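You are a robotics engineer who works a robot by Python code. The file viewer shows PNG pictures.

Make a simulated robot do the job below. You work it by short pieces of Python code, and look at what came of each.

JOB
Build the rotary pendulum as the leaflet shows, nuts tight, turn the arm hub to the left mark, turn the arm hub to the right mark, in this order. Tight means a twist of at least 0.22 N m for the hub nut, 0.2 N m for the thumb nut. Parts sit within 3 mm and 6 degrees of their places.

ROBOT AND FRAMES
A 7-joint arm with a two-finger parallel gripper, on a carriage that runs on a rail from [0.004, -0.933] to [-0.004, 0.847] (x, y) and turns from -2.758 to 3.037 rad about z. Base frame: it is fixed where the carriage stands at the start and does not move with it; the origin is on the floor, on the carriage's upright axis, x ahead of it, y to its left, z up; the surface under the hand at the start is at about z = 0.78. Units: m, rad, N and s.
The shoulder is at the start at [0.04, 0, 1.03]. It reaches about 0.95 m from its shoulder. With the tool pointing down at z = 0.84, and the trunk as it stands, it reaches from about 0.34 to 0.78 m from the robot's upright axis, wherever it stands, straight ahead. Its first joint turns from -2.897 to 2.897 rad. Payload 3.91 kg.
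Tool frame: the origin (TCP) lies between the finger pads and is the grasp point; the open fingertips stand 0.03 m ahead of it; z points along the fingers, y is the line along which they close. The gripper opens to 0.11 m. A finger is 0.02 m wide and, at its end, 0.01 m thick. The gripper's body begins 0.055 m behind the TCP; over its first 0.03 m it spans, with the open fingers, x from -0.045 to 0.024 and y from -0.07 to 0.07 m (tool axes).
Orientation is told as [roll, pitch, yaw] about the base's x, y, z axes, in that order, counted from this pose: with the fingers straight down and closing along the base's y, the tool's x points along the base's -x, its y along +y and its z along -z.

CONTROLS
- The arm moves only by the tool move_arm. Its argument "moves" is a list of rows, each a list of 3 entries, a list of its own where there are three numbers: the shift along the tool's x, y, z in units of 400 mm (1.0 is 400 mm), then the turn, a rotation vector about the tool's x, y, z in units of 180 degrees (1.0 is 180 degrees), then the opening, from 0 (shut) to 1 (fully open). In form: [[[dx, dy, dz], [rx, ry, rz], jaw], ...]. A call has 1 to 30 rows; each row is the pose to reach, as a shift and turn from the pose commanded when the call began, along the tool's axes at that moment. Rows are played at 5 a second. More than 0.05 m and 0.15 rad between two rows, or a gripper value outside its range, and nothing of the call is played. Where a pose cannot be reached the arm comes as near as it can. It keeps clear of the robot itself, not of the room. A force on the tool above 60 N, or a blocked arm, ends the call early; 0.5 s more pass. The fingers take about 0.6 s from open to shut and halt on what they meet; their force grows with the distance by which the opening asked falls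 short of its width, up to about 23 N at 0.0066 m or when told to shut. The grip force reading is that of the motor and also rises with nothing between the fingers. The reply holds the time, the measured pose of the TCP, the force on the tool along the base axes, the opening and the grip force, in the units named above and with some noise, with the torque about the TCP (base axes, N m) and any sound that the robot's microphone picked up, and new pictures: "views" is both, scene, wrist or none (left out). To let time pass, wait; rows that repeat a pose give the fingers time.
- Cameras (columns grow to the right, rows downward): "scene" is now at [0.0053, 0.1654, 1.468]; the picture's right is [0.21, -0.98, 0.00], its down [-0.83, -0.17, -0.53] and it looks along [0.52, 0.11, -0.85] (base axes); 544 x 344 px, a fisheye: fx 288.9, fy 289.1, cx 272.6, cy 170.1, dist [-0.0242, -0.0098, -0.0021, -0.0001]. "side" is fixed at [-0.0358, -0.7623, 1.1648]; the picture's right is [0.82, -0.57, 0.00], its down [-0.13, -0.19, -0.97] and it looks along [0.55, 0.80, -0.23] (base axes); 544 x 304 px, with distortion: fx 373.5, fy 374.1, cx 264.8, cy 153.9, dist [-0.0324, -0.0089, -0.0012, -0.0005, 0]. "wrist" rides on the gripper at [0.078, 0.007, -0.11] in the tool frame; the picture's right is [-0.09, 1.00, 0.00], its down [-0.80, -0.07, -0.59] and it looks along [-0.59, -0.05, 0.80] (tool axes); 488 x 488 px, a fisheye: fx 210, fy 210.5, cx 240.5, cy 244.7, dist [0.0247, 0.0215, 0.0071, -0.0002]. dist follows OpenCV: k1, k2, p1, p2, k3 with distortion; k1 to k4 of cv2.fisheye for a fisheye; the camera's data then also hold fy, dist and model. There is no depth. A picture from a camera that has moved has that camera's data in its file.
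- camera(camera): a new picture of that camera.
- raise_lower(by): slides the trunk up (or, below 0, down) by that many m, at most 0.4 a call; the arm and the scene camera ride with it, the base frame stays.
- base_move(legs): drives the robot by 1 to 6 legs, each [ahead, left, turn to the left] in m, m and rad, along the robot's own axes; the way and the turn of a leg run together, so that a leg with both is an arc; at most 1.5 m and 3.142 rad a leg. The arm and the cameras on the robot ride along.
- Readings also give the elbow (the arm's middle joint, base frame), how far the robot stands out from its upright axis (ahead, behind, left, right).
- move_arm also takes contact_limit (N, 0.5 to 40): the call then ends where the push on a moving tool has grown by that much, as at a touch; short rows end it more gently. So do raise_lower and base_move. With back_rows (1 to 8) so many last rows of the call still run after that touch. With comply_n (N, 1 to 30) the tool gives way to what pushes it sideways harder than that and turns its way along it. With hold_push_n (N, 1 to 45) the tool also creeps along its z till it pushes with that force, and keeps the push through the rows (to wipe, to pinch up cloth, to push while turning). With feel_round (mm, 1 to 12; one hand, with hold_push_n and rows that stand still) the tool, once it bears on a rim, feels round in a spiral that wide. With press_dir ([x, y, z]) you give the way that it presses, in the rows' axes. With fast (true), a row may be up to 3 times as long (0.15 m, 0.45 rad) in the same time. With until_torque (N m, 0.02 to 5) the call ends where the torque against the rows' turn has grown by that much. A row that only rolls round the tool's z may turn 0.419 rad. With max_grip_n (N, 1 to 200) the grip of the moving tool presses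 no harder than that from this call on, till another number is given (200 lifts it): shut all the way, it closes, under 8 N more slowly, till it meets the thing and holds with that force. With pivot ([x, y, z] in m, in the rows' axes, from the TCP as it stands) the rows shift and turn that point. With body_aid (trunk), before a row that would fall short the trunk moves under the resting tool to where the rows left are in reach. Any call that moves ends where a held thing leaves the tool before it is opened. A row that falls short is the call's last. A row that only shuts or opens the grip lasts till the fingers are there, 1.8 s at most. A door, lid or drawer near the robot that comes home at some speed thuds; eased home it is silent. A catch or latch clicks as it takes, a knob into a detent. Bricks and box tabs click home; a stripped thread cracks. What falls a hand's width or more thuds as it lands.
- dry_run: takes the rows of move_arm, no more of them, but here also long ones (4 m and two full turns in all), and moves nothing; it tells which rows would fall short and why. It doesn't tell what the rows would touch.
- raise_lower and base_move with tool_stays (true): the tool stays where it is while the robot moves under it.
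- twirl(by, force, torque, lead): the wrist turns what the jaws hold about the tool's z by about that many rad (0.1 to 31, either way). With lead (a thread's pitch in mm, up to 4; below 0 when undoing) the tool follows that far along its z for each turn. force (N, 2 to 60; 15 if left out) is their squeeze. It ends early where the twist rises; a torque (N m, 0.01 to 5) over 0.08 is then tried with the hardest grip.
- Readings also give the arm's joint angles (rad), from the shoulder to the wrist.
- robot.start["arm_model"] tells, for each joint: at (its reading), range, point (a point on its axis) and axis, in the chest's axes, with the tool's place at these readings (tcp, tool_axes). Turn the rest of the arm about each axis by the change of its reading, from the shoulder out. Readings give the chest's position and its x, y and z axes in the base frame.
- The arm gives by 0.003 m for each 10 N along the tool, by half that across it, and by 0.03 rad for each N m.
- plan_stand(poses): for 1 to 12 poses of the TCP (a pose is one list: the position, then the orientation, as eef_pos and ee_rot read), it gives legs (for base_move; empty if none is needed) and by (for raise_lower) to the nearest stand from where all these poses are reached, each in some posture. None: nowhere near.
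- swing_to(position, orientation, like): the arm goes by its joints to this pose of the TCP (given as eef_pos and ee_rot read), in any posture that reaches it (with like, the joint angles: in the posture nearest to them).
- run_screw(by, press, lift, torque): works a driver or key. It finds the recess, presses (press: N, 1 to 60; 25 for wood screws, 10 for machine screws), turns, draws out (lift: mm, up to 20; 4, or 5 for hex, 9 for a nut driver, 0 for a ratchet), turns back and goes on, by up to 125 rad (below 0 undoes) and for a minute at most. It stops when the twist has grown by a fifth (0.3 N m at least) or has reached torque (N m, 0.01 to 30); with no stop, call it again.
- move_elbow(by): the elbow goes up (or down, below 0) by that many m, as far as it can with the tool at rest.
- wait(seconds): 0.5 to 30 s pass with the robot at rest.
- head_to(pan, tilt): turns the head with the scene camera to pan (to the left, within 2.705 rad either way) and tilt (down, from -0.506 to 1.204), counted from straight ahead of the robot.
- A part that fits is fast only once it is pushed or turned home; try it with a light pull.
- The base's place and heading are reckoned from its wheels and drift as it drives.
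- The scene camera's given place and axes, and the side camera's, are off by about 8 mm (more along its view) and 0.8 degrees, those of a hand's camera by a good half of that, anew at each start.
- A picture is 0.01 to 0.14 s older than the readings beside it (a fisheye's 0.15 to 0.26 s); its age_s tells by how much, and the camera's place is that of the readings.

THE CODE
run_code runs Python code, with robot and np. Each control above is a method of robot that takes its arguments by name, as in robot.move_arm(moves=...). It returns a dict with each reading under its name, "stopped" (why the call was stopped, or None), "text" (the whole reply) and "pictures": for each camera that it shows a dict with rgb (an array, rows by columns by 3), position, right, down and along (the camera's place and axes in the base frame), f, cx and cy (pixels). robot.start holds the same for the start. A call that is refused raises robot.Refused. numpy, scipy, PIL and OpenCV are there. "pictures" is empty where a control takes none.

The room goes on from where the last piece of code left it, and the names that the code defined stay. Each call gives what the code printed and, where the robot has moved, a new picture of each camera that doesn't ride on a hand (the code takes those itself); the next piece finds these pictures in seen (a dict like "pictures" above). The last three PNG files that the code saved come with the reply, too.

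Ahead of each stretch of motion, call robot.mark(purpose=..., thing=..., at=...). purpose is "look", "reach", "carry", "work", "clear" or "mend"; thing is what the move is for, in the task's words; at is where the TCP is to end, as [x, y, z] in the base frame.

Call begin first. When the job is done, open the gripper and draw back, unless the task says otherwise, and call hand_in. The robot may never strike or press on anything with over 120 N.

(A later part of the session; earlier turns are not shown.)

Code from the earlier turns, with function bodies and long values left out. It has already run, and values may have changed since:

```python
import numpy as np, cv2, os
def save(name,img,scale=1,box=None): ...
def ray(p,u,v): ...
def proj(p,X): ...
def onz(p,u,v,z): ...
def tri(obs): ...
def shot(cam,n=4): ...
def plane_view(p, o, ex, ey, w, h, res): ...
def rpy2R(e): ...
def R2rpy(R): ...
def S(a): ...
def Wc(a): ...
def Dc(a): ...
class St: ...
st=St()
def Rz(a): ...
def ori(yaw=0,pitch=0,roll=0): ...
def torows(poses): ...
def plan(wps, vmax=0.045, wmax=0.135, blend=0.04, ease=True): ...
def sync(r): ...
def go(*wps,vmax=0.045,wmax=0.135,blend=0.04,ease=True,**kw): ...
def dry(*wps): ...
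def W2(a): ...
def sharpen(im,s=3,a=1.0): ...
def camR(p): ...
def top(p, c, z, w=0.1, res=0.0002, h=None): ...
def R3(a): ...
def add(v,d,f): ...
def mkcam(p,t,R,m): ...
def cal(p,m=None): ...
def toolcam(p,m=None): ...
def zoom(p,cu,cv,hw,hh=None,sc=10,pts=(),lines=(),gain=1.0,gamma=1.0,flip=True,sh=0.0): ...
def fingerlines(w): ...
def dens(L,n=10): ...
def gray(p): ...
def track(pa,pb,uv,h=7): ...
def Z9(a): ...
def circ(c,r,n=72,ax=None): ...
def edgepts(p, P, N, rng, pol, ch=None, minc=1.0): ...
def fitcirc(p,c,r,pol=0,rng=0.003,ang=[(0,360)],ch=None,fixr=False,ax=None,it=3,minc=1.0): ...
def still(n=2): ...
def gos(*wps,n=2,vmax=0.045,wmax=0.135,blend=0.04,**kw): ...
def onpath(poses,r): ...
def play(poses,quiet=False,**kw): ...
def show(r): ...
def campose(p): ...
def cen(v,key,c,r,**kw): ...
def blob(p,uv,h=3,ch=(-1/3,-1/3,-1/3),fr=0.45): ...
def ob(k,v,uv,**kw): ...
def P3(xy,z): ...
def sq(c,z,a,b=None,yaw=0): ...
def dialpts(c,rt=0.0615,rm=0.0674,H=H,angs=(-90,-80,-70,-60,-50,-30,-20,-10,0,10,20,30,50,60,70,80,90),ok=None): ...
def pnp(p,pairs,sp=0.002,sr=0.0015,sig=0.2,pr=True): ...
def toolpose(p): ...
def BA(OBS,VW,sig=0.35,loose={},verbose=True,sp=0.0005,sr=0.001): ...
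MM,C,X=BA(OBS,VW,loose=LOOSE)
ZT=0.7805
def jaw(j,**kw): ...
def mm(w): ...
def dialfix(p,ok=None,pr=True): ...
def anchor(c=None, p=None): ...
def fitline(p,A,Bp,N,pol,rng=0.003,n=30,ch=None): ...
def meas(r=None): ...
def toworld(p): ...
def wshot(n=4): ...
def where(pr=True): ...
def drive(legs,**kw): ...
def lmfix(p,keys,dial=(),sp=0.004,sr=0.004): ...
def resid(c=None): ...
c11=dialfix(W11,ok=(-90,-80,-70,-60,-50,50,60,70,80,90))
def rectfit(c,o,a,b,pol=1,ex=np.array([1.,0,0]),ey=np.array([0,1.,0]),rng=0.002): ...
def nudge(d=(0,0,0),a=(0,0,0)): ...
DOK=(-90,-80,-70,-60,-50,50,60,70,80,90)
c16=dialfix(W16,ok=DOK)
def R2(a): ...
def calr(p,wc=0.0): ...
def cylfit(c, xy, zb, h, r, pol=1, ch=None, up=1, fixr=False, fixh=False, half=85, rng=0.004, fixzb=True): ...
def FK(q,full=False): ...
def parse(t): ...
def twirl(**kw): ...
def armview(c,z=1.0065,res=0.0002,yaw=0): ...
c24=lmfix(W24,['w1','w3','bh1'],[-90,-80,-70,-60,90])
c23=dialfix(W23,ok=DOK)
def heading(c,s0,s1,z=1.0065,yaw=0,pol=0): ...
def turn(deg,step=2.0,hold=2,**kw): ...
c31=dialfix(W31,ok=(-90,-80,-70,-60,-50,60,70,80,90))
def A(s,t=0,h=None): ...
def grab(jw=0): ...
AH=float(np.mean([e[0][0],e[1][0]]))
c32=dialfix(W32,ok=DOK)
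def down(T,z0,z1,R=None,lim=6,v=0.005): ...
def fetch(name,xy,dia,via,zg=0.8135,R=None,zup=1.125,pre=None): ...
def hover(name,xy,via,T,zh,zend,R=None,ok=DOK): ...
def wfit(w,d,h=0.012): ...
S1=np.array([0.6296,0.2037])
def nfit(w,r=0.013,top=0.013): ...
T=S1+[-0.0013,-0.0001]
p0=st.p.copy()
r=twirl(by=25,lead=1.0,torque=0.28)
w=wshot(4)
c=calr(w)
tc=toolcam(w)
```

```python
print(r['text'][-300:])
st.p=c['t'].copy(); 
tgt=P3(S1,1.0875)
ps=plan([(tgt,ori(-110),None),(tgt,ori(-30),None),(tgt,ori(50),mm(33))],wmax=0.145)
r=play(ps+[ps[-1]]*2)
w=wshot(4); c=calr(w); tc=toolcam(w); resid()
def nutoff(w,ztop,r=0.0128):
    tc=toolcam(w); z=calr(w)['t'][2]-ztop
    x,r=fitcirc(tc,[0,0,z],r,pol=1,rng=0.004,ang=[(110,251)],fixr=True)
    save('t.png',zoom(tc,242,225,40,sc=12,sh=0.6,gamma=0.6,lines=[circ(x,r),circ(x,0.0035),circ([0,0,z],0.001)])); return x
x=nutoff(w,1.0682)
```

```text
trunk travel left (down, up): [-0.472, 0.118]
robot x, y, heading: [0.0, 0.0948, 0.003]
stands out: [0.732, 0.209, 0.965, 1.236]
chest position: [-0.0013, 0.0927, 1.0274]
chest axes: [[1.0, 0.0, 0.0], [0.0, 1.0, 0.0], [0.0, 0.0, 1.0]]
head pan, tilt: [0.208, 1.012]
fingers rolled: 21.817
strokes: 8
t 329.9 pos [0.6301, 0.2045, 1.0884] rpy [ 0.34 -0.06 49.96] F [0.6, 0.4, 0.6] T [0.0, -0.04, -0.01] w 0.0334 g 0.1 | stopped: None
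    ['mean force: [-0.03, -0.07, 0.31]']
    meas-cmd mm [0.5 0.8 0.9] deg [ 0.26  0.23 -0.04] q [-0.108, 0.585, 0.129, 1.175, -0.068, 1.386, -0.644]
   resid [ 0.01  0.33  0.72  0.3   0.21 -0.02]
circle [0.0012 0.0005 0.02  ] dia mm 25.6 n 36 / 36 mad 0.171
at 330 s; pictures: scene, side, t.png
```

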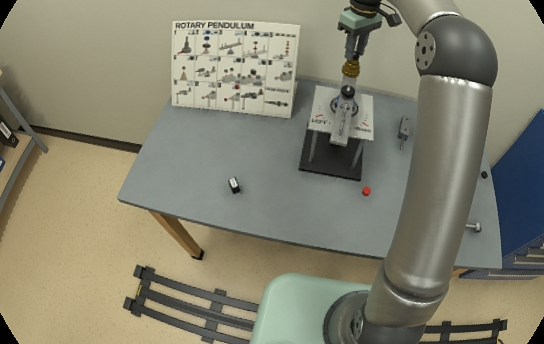

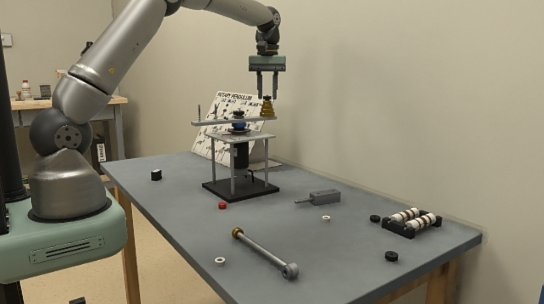

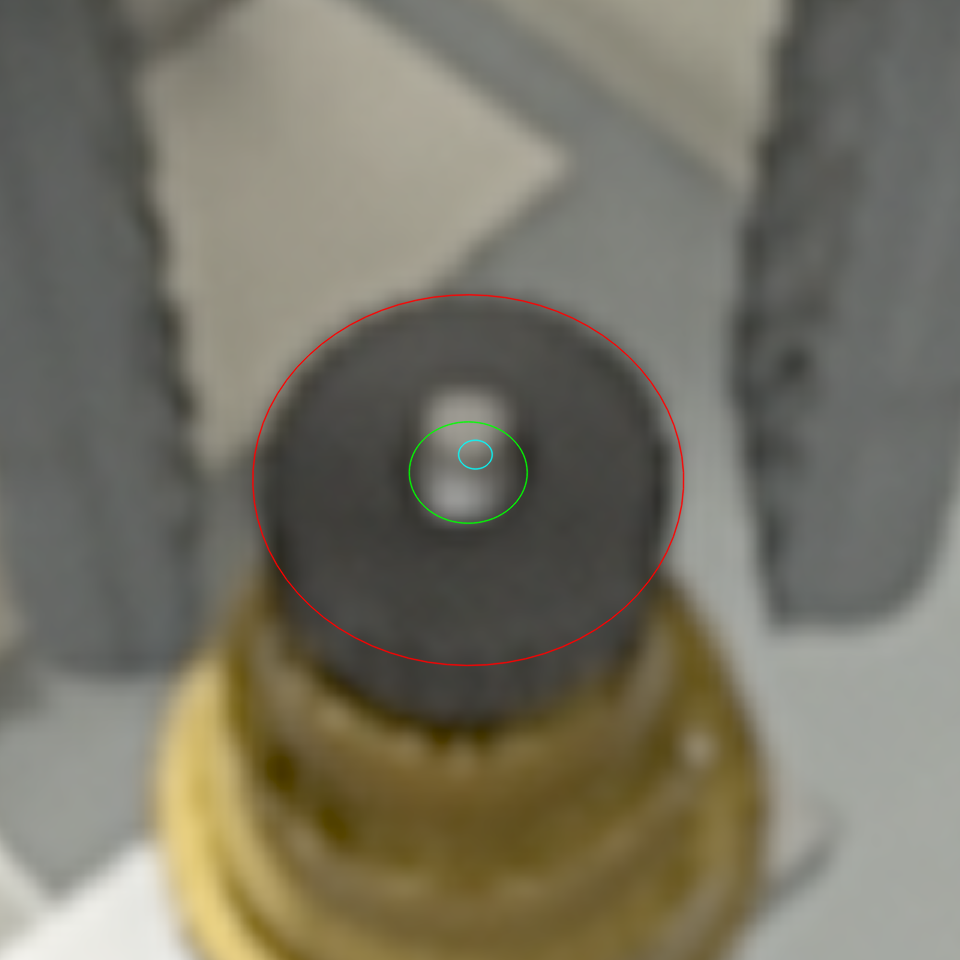

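```python
r=go((st.p+st.R@np.array([0.0005,0.0004,0.0008]),None,mm(29)),quiet=True)
r=jaw(0)
r=turn(50,step=6,hold=0)
w=wshot(4); c=dialfix(w,ok=DOK); heading(c,-0.07,-0.03,yaw=AH); heading(c,0.025,0.06,yaw=AH)
x=nutoff(w,1.0682)
```

```text
t 331.3 pos [0.629, 0.2038, 1.0872] rpy [ 0.23 -0.06 49.96] F [0.0, -0.4, -0.5] T [0.01, -0.01, -0.02] w 0.025 g 22.9 | stopped: None
    ['mean force: [0.4, 0.1, -0.09]']
    meas-cmd mm [0.03 0.23 0.5 ] deg [ 0.19  0.14 -0.04] q [-0.108, 0.583, 0.129, 1.183, -0.068, 1.381, -0.644]
t 333.5 pos [0.6286, 0.2054, 1.0861] rpy [ 0.29  0.11 -0.11] F [-3.4, -1.4, 0.0] T [-0.02, 0.0, 0.04] w 0.025 g 22.7 | stopped: None
    meas-cmd mm [-0.37  1.83 -0.6 ] deg [ 0.29  0.11 -0.11] q [-0.209, 0.583, -0.038, 1.18, 0.026, 1.381, 0.175]
Traceback (most recent call last):
  File "code25", line 13, in dialfix
    c=pnp(p,prs,pr=pr and it==1)
  File "code22", line 20, in pnp
    s=least_squares(lambda x:np.r_[x[:3]/sp,x[3:]/sr,(proj(cam(x),Xs)-us).ravel()/sig],np.zeros(6),loss='soft_l1',x_scale=0.001)
  File "code22", line 20, in <lambda>
    s=least_squares(lambda x:np.r_[x[:3]/sp,x[3:]/sr,(proj(cam(x),Xs)-us).ravel()/sig],np.zeros(6),loss='soft_l1',x_scale=0.001)
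                                                      ~~~~^^^^^^^^^^^
  File "code2", line 22, in proj
    X=np.asarray(X,float); D=X-p['position']
                             ~^~~~~~~~~~~~~~
ValueError: operands could not be broadcast together with shapes (0,) (3,)
at 333 s; pictures: scene, side
```

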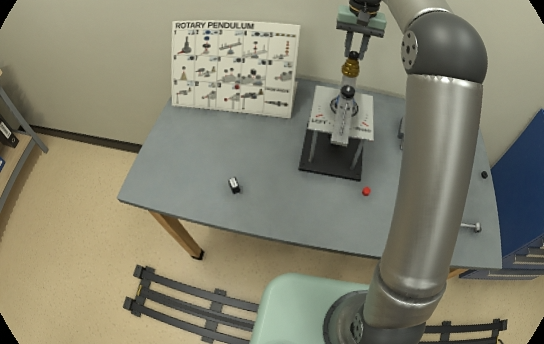

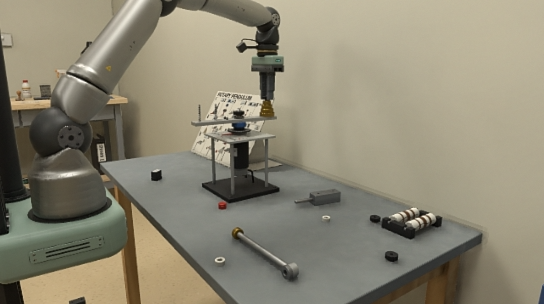

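```python
def screw(deg,step=10.,lead=1.0,hold=0,shift=(0,0,0),**kw):
    n=int(np.ceil(abs(deg)/step)); ps=[(st.p+np.array(shift)*min(1,(i+1)/3)+[0,0,-lead*1e-3*deg*(i+1)/n/360],Rz(np.radians(-deg*(i+1)/n))@st.R,st.jaw) for i in range(n)]
    return play(ps+[ps[-1]]*hold,**kw)
r=screw(140,shift=(-0.0004,-0.0002,0),until_torque=0.14)
```

```text
t 337.5 pos [0.6291, 0.204, 1.0867] rpy [   0.11    0.11 -109.03] F [0.0, 0.3, 0.6] T [0.02, -0.06, -0.08] w 0.025 g 22.6 | stopped: stopped in row 12: the torque grew by the amount asked; the commanded pose is now the measured one
    meas-cmd mm [0. 0. 0.] deg [0. 0. 0.] q [-0.426, 0.604, -0.408, 1.19, 0.232, 1.389, 1.946]
at 337 s; pictures: scene, side
```

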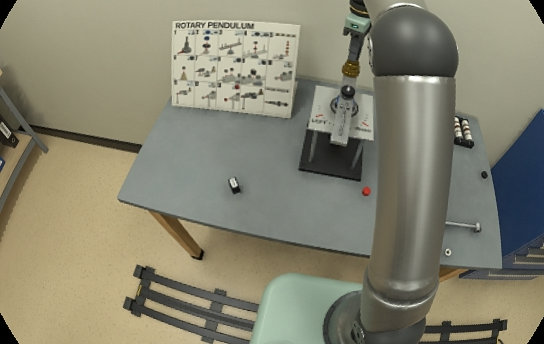

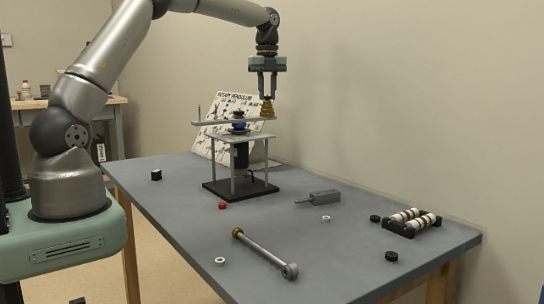

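```python
r=screw(30,step=5)
```

```text
t 339.0 pos [0.629, 0.2039, 1.0867] rpy [   0.17    0.   -138.83] F [0.8, -2.4, 0.5] T [-0.03, -0.01, 0.15] w 0.025 g 23.2 | stopped: None
    meas-cmd mm [-0.1  -0.1   0.08] deg [-0.12  0.05  0.21] q [-0.483, 0.621, -0.511, 1.19, 0.29, 1.398, 2.428]
at 339 s; pictures: scene, side
```

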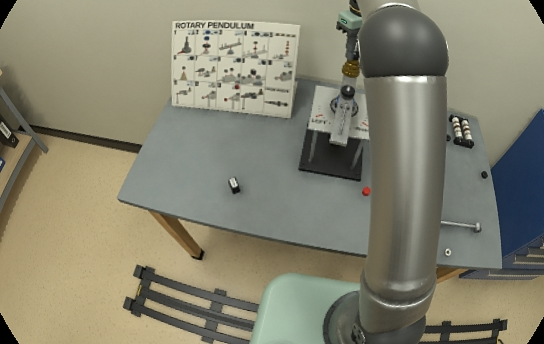

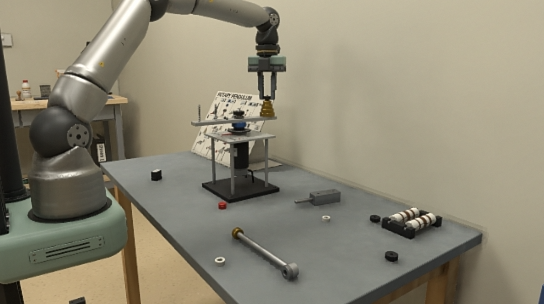

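```python
r=screw(22,step=5)
```

```text
t 340.3 pos [0.6287, 0.204, 1.086] rpy [   0.06    0.06 -160.6 ] F [-0.6, 0.2, 0.6] T [0.0, 0.0, 0.14] w 0.0252 g 22.9 | stopped: None
    meas-cmd mm [-0.4   0.   -0.56] deg [0.04 0.07 0.43] q [-0.522, 0.639, -0.586, 1.183, 0.339, 1.414, 2.782]
at 340 s; pictures: scene, side
```

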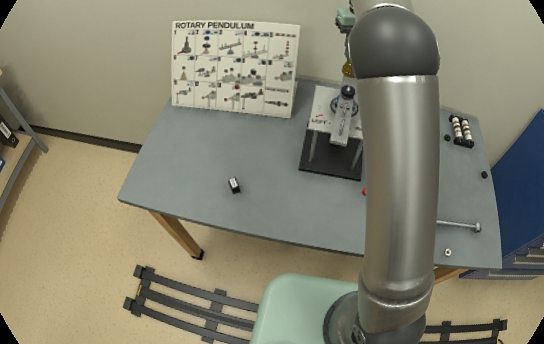

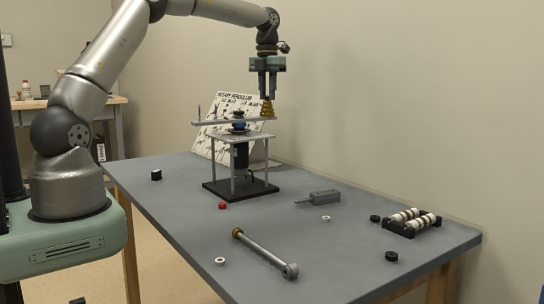

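```python
jaw(mm(33),quiet=True)
tgt=st.p.copy()
ps=plan([(tgt,ori(-70),None),(tgt,ori(30),None)],wmax=0.145)
r=play(ps+[ps[-1]]*2)
w=wshot(4); c=dialfix(w,ok=(-90,-80,-70,-60,60,70,80,90)); resid(c)
heading(c,0.025,0.06,yaw=AH)
x=nutoff(w,1.0675); print(c['Rt'].T@(P3(S1,1.062)-c['t'])*1000)
```

```text
t 346.5 pos [0.6282, 0.2042, 1.0856] rpy [ 0.06  0.   29.97] F [0.2, 0.7, -0.8] T [-0.04, -0.02, 0.0] w 0.0329 g 0.0 | stopped: None
    ['mean force: [-0.27, -0.43, 0.29]']
    meas-cmd mm [-0.9   0.2  -0.96] deg [ 0.05  0.03 -0.03] q [-0.136, 0.581, 0.084, 1.187, -0.045, 1.375, -0.307]
pnp tcp [0.6291 0.2025 1.0873] vs cam [ 0.25 -0.23  1.1 ] vs eef [ 0.93 -1.7   1.7 ] vs cmd [ 0.03 -1.5   0.75] rot [-0.01  0.   -0.04] rms 0.07
   used 8
   resid [ 0.03 -1.5   0.75  0.04  0.06 -0.02]
edges (deg, mm) [(np.float64(-3.78), np.float64(18.2)), (np.float64(-3.12), np.float64(-18.67))]
circle [0.0008 0.     0.0184] dia mm 25.6 n 36 / 36 mad 0.115
[-1.0309  0.773  25.3013]
at 347 s; pictures: scene, side, t.png
```

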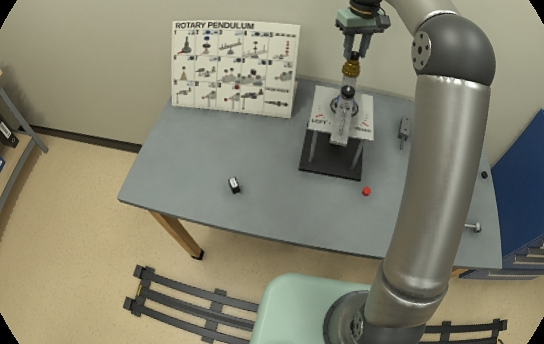

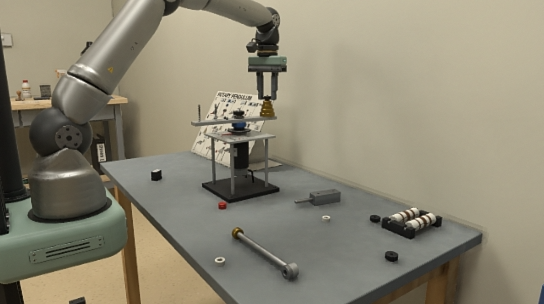

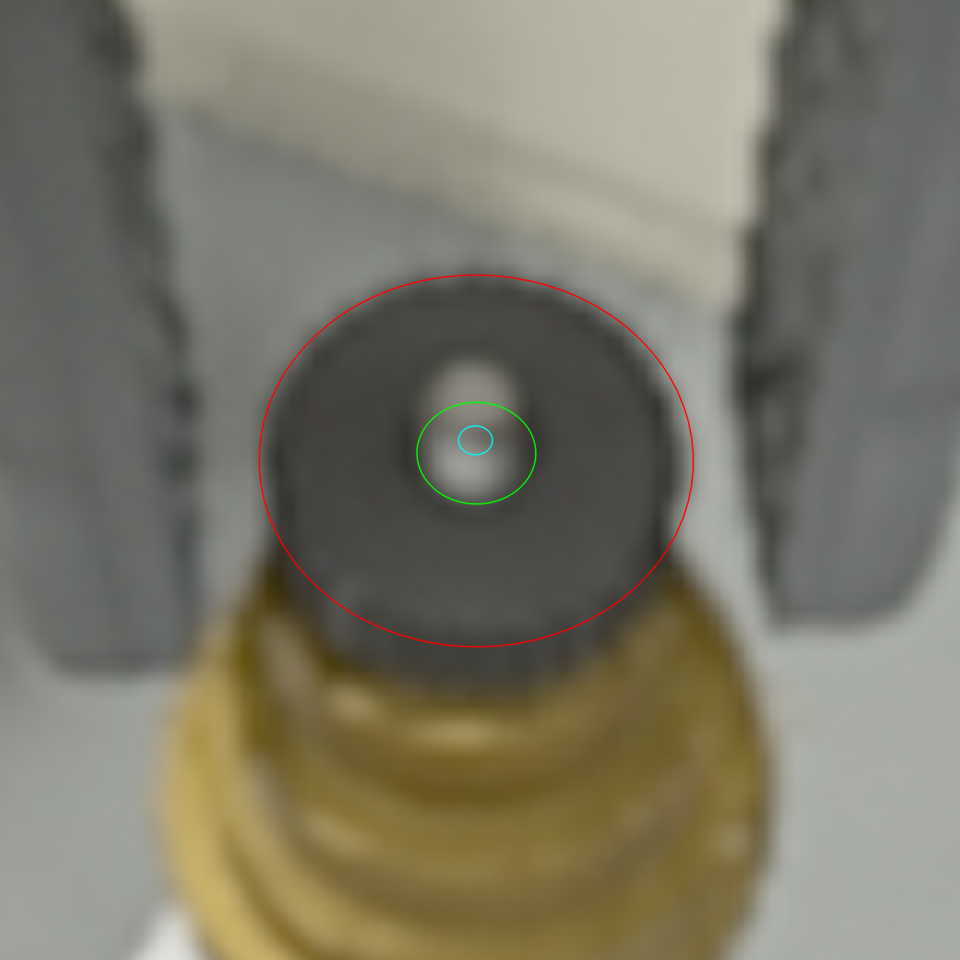

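```python
r=jaw(0)
r=screw(30,step=3,lead=0,until_torque=0.23)
```

```text
t 347.1 pos [0.6283, 0.2041, 1.0855] rpy [ 0.11 -0.11 29.91] F [0.8, 0.1, 1.1] T [-0.02, -0.03, 0.04] w 0.0247 g 22.9 | stopped: None
    ['mean force: [0.44, -0.1, 0.13]']
    meas-cmd mm [-0.8   0.1  -1.06] deg [ 0.16 -0.04 -0.09] q [-0.136, 0.581, 0.084, 1.187, -0.045, 1.375, -0.309]
t 349.6 pos [0.6283, 0.2042, 1.0855] rpy [ 0.17 -0.06 15.7 ] F [0.2, -0.9, 0.1] T [-0.04, -0.03, -0.03] w 0.0247 g 23.2 | stopped: stopped in row 6: the torque grew by the amount asked; the commanded pose is now the measured one
    meas-cmd mm [0. 0. 0.] deg [0. 0. 0.] q [-0.162, 0.579, 0.037, 1.189, -0.016, 1.374, -0.079]
at 350 s; pictures: scene, side
```

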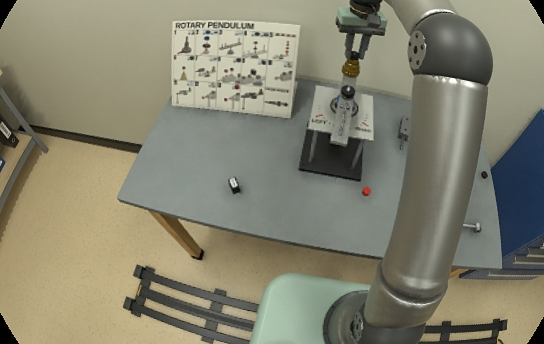

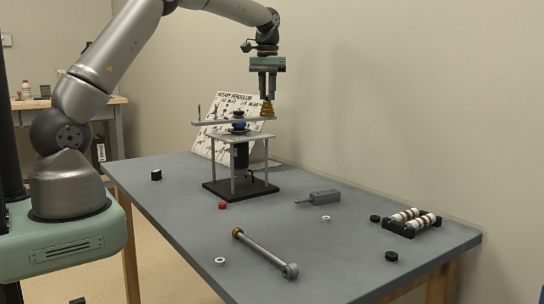

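```python
r=screw(20,step=5,lead=0)
```

```text
t 350.7 pos [0.6282, 0.2037, 1.0855] rpy [ 0.17 -0.06 -3.67] F [-0.6, -0.9, 0.7] T [-0.02, -0.03, 0.23] w 0.0247 g 23.4 | stopped: None
    meas-cmd mm [-0.1 -0.5  0. ] deg [-0.    0.    0.63] q [-0.202, 0.578, -0.03, 1.19, 0.019, 1.37, 0.237]
at 351 s; pictures: scene, side
```

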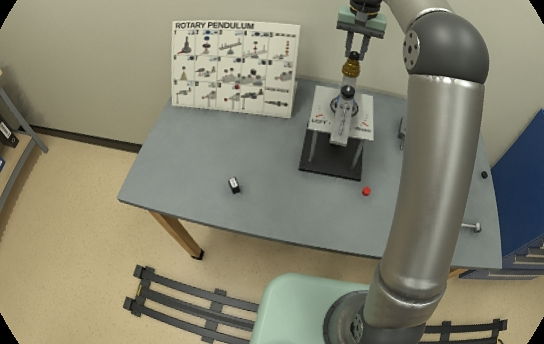

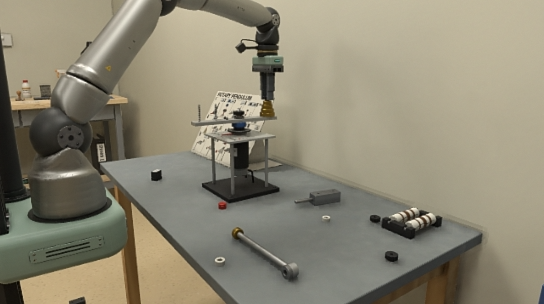

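```python
r=screw(15,step=5,lead=0)
```

```text
t 351.6 pos [0.6292, 0.2032, 1.0863] rpy [  0.06  -0.29 -18.62] F [0.0, -1.3, 0.2] T [-0.08, 0.02, 0.27] w 0.0251 g 23.2 | stopped: None
    meas-cmd mm [ 0.9 -1.   0.8] deg [-0.18 -0.18  0.68] q [-0.236, 0.578, -0.082, 1.192, 0.044, 1.37, 0.483]
at 352 s; pictures: scene, side
```

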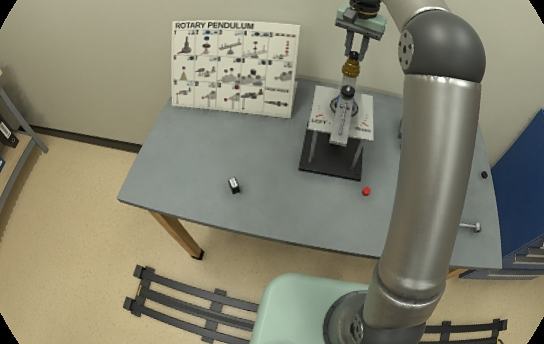

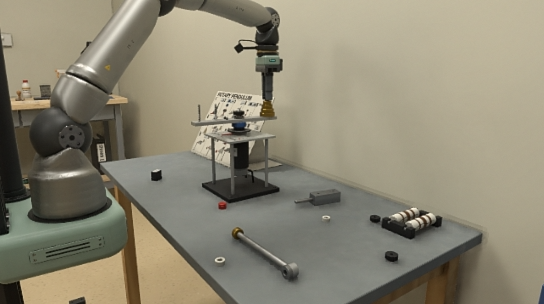

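```python
robot.mark(purpose='clear',thing='thumb nut',at=[0.63,0.2,1.125])
r=jaw(mm(40))
W40=wshot(6); c40=dialfix(W40,ok=(-90,-80,-70,-60,-50,60,70,80,90)); resid(c40)
e1=heading(c40,0.025,0.06,yaw=AH); e2=heading(c40,-0.065,-0.025,yaw=AH)
o1=[];o2=[]
for cc in (C['W5'],c11,c16,c23,c32,c40):
    for X_,o in ((X['bh1'],o1),(X['bh2'],o2)):
        uv=proj(cc,X_); o.append((cc,*blob(cc,uv,h=2.5)))
print(tri(o1),tri(o2))
b1,b2=tri(o1)[0],tri(o2)[0]; BH=np.degrees(np.arctan2(*(b2-b1)[[1,0]])); BC=0.5*(b1+b2); print(BC,BH,np.linalg.norm(b2-b1))
M=Rz(np.radians(BH))
save('t.png',np.vstack([plane_view(cc,BC-M@[0.025,0,0],M@[1,0,0],M@[0,-1,0],0.18,0.05,0.00012) for cc in (c24,c32,c40)]))
save('t2.png',np.vstack([armview(c40,yaw=AH),armview(c31,yaw=AH)]))
# stud heights
print(tri([(c16,*R2((533,915))),(c23,*R2((560,950)))]),tri([(c16,*R2((514,738))),(c23,*R2((528,738)))]))
for z in (1.05,1.055,1.06): print(z,onz(c16,*R2((533,915)),z),onz(c23,*R2((560,950)),z))
```

```text
t 352.1 pos [0.6284, 0.2044, 1.0881] rpy [  0.06  -0.34 -18.62] F [0.2, -0.1, 0.2] T [0.0, -0.02, 0.0] w 0.0399 g 0.0 | stopped: None
    ['mean force: [0.02, -0.54, -0.71]']
    meas-cmd mm [0.1 0.2 2.6] deg [-0.2  -0.23  0.68] q [-0.237, 0.576, -0.082, 1.19, 0.044, 1.372, 0.487]
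pnp tcp [0.6284 0.2047 1.0878] vs cam [0.44 0.13 0.15] vs eef [ 0.03  0.29 -0.27] vs cmd [0.13 0.49 2.33] rot [ 0.01 -0.    0.04] rms 0.09
   used 9
   resid [ 0.13  0.49  2.33 -0.16 -0.18  0.7 ]
edges (deg, mm) [(np.float64(-4.26), np.float64(18.67)), (np.float64(-3.59), np.float64(-18.1))]
edges (deg, mm) [(np.float64(-3.36), np.float64(18.37)), (np.float64(-3.79), np.float64(-18.13))]
(array([ 0.6518, -0.0212,  0.8098]), array([0.0002, 0.0002, 0.0003, 0.0002, 0.0004, 0.0004])) (array([ 0.7005, -0.0306,  0.8102]), array([0.0002, 0.0003, 0.0003, 0.0003, 0.0004, 0.0002]))
[ 0.6761 -0.0259  0.81  ] -10.994719324917295 0.04958636557285904
(array([0.4056, 0.2095, 1.0569]), array([0., 0.])) (array([0.454 , 0.2094, 1.0548]), array([0.0001, 0.0001]))
1.05 [0.4031 0.209  1.05  ] [0.4024 0.2089 1.05  ]
1.055 [0.4049 0.2094 1.055 ] [0.4047 0.2093 1.055 ]
1.06 [0.4068 0.2097 1.06  ] [0.4071 0.2098 1.06  ]
at 352 s; pictures: scene, side, t.png, t2.png
```

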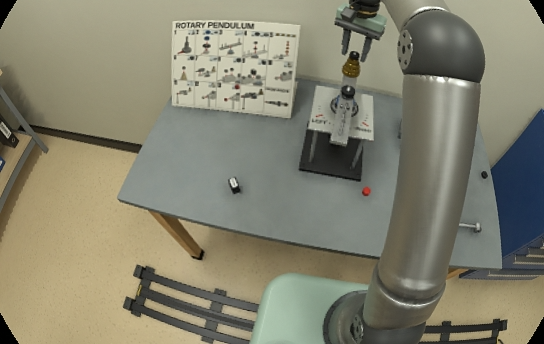

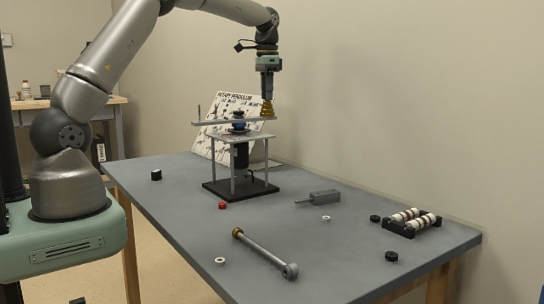

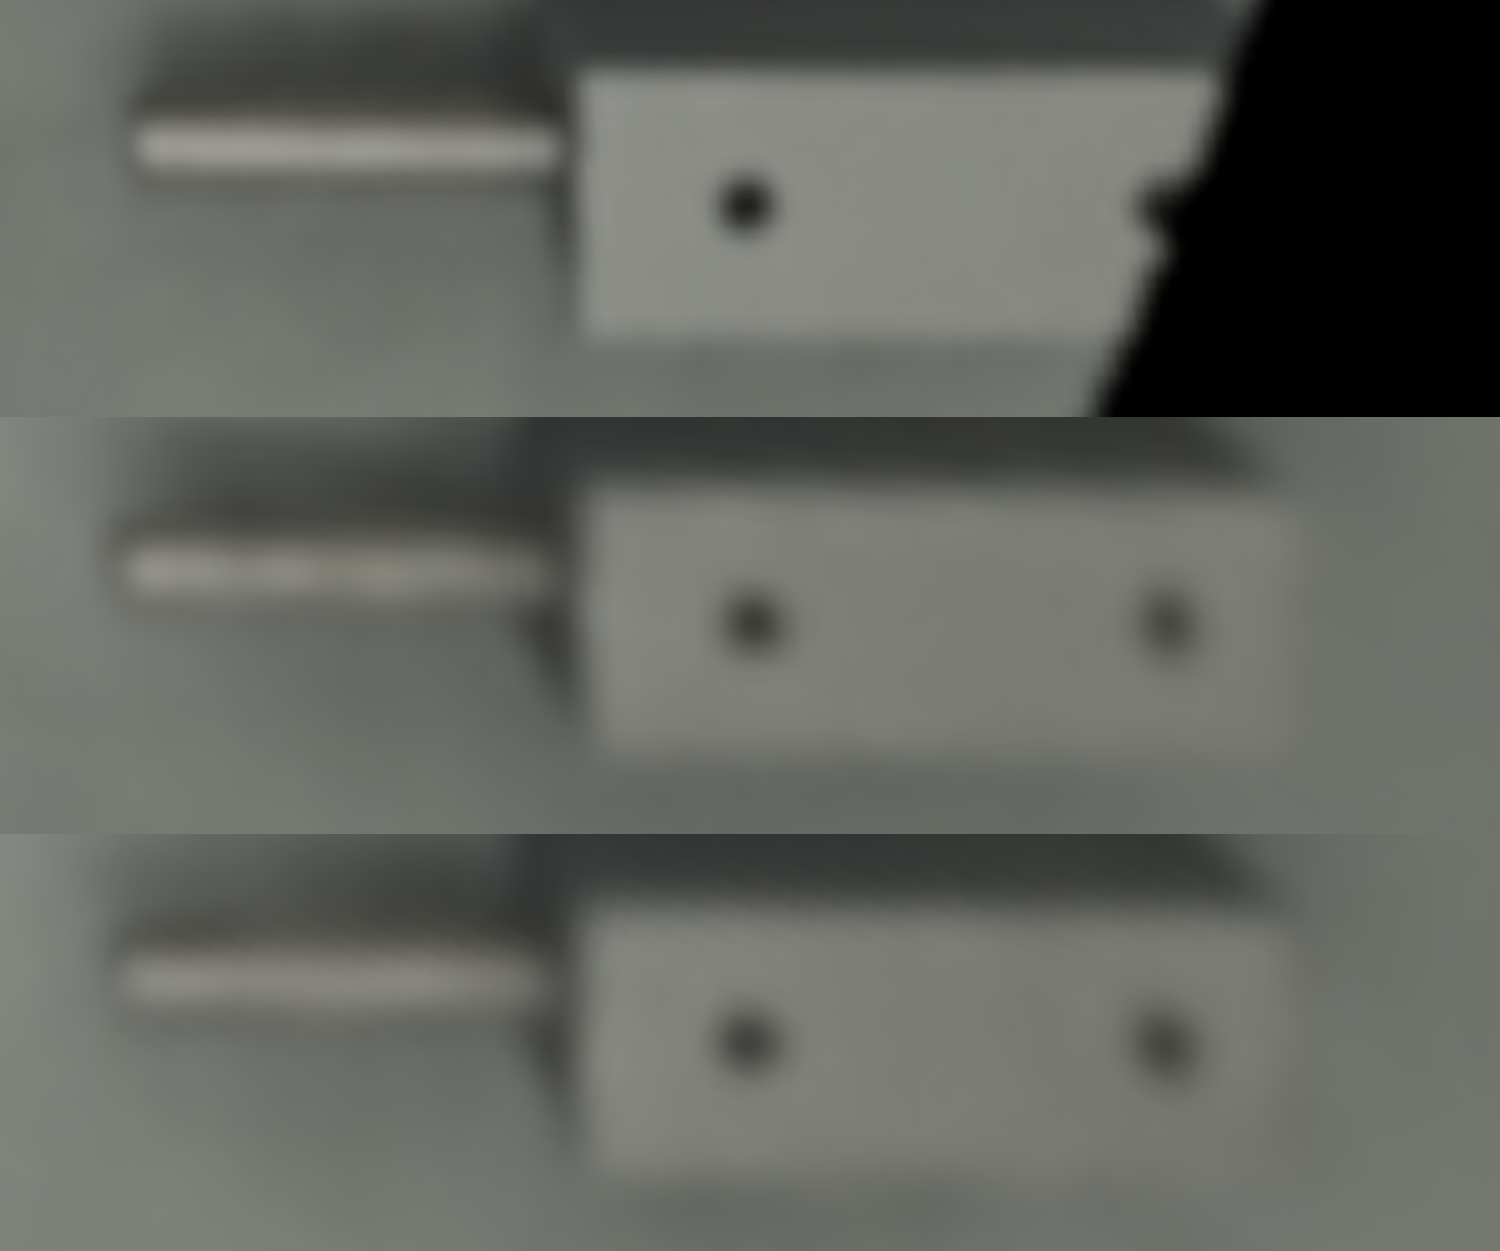

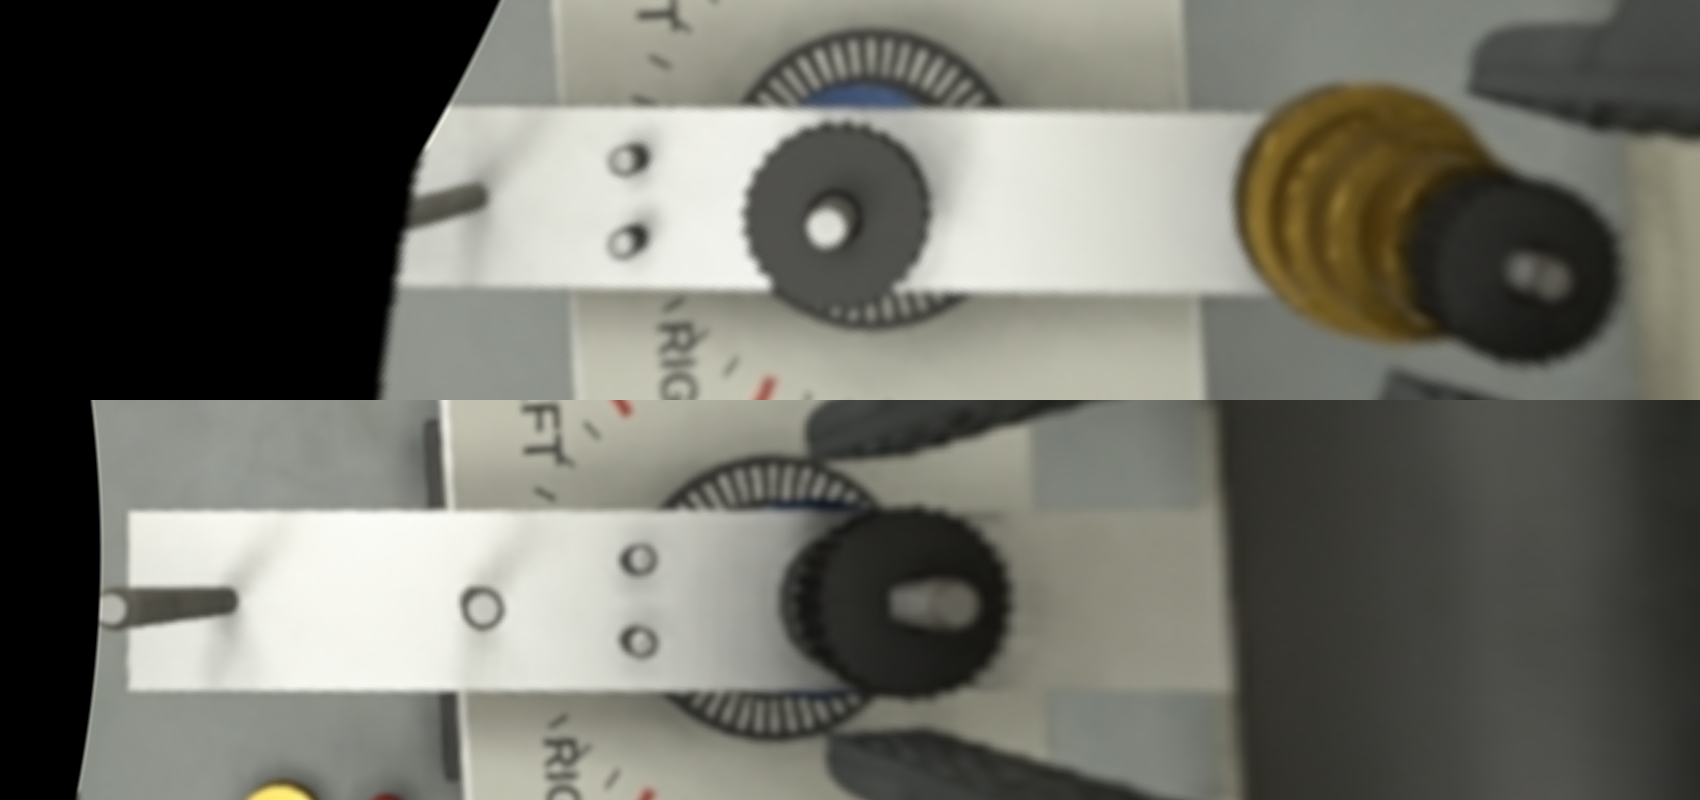

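```python
AH=-3.6; nudge((0.1,0.3,1.2),(-0.1,-0.1,0.5))
bc=BC[:2]; Rb=ori(BH)
robot.mark(purpose='reach',thing='bearing block',at=[bc[0],bc[1],0.8245])
r=go((P3(st.p,1.125),None,None),([0.67,0.03,1.09],Rb,mm(50)),(P3(bc,0.93),Rb,None),(P3(bc,0.8245),None,None),blend=0.045); resid()
r=grab(); GB=st.gpic
tc=toolcam(GB); zt=st.zg-0.8105
h1,_=fitcirc(tc,[0.025,0,zt],0.0036,pol=1,rng=0.003); h2,_=fitcirc(tc,[-0.025,0,zt],0.0036,pol=1,rng=0.003)
save('t.png',plane_view(tc,[0.025,0,zt],[1,0,0],[0,1,0],0.18,0.05,0.00012))
save('w.png',np.rot90(GB['rgb'],2),2)
```

```text
t 355.2 pos [0.6755, -0.0265, 0.8228] rpy [  0.11   0.06 -11.06] F [0.7, -0.5, -0.1] T [0.02, 0.01, -0.01] w 0.0499 g 0.1 | stopped: None
    meas-cmd mm [-0.63 -0.59 -1.7 ] deg [ 0.12  0.03 -0.06] q [0.143, 0.97, -0.072, 1.236, 0.075, 0.939, -0.037]
   resid [-1.02 -0.32 -1.53  0.09  0.03  0.03]
t 356.1 pos [0.6756, -0.0263, 0.8224] rpy [  0.     0.06 -11.06] F [0.0, -0.6, 0.2] T [-0.01, 0.04, -0.02] w 0.0316 g 22.9 | stopped: None
    ['mean force: [-0.14, 0.25, 0.3]']
    meas-cmd mm [-0.53 -0.39 -2.1 ] deg [ 0.01  0.06 -0.06] q [0.141, 0.97, -0.072, 1.236, 0.075, 0.937, -0.035]
   grip z 0.8226
circle [0.0241 0.0004 0.0121] dia mm 6.71 n 90 / 90 mad 0.057
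circle [-0.0258 -0.      0.0121] dia mm 6.19 n 90 / 90 mad 0.061
at 356 s; pictures: scene, side, t.png, w.png
```

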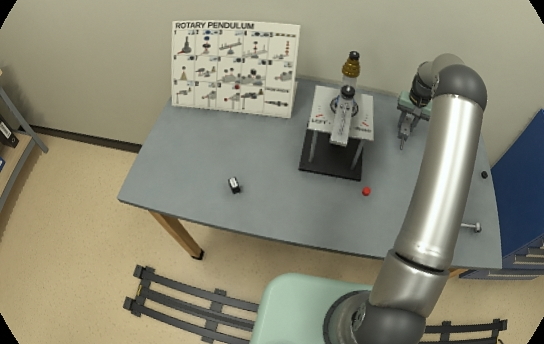

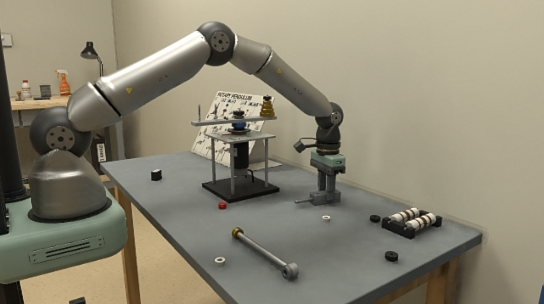

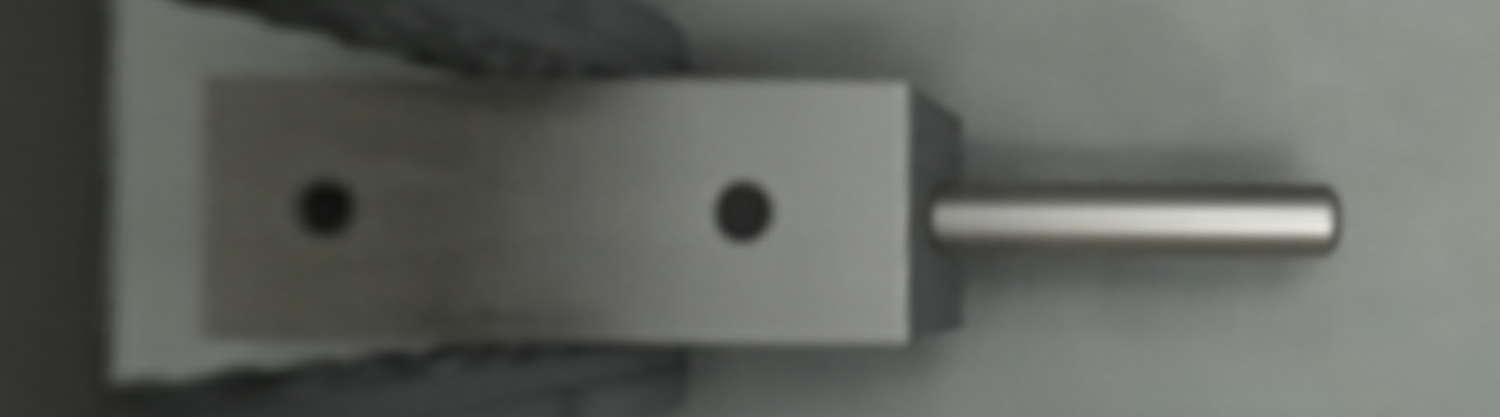

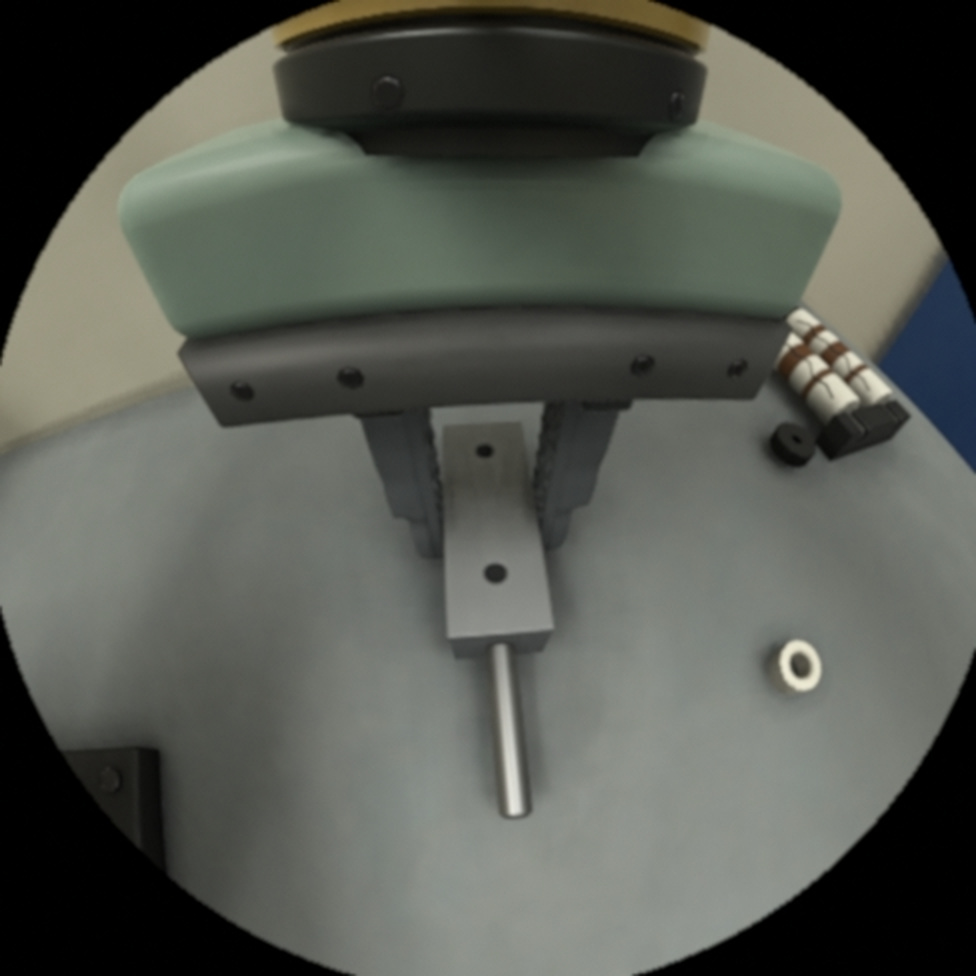

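```python
nudge((-0.6,-0.2,-1.0))
BT=A(-0.100); Rp=ori(AH-0.2)
T=BT-(Rp@np.array([-0.00085,0.0002,0]))[:2]
robot.mark(purpose='carry',thing='bearing block',at=[T[0],T[1],1.049])
r=gos((P3(bc,0.95),None,None),([0.55,0.03,1.135],Rp,None),(P3(T,1.135),None,None),(P3(T,1.103),None,None),blend=0.05)
W41=wshot(6); c41=calr(W41); resid(); tc=toolcam(W41)
h1,_=fitcirc(tc,[0.025,0,zt],0.0036,pol=1,rng=0.003); h2,_=fitcirc(tc,[-0.025,0,zt],0.0036,pol=1,rng=0.003)
save('w.png',np.rot90(W41['rgb'],2),3)
save('t.png',np.vstack([armview(c41,yaw=AH),plane_view(tc,[0.025,0,zt],[1,0,0],[0,1,0],0.204,0.05,0.00012)]))
```

```text
t 359.7 pos [0.4315, 0.2153, 1.1008] rpy [ 0.17  0.06 -4.18] F [-1.0, -0.8, -1.6] T [-0.01, -0.01, 0.02] w 0.0316 g 23.1 | stopped: None
    ['mean force: [-0.02, -0.37, -2.64]']
    meas-cmd mm [ 2.36  0.06 -2.2 ] deg [ 0.18  0.05 -0.38] q [-0.197, 0.063, 0.11, 1.887, -0.003, 1.192, 0.38]
   resid [ 2.14 -0.35 -2.16  0.28  0.04 -0.37]
circle [0.0241 0.0004 0.0121] dia mm 6.67 n 90 / 90 mad 0.06
circle [-0.0257  0.      0.0121] dia mm 6.09 n 90 / 90 mad 0.054
at 360 s; pictures: scene, side, w.png, t.png
```

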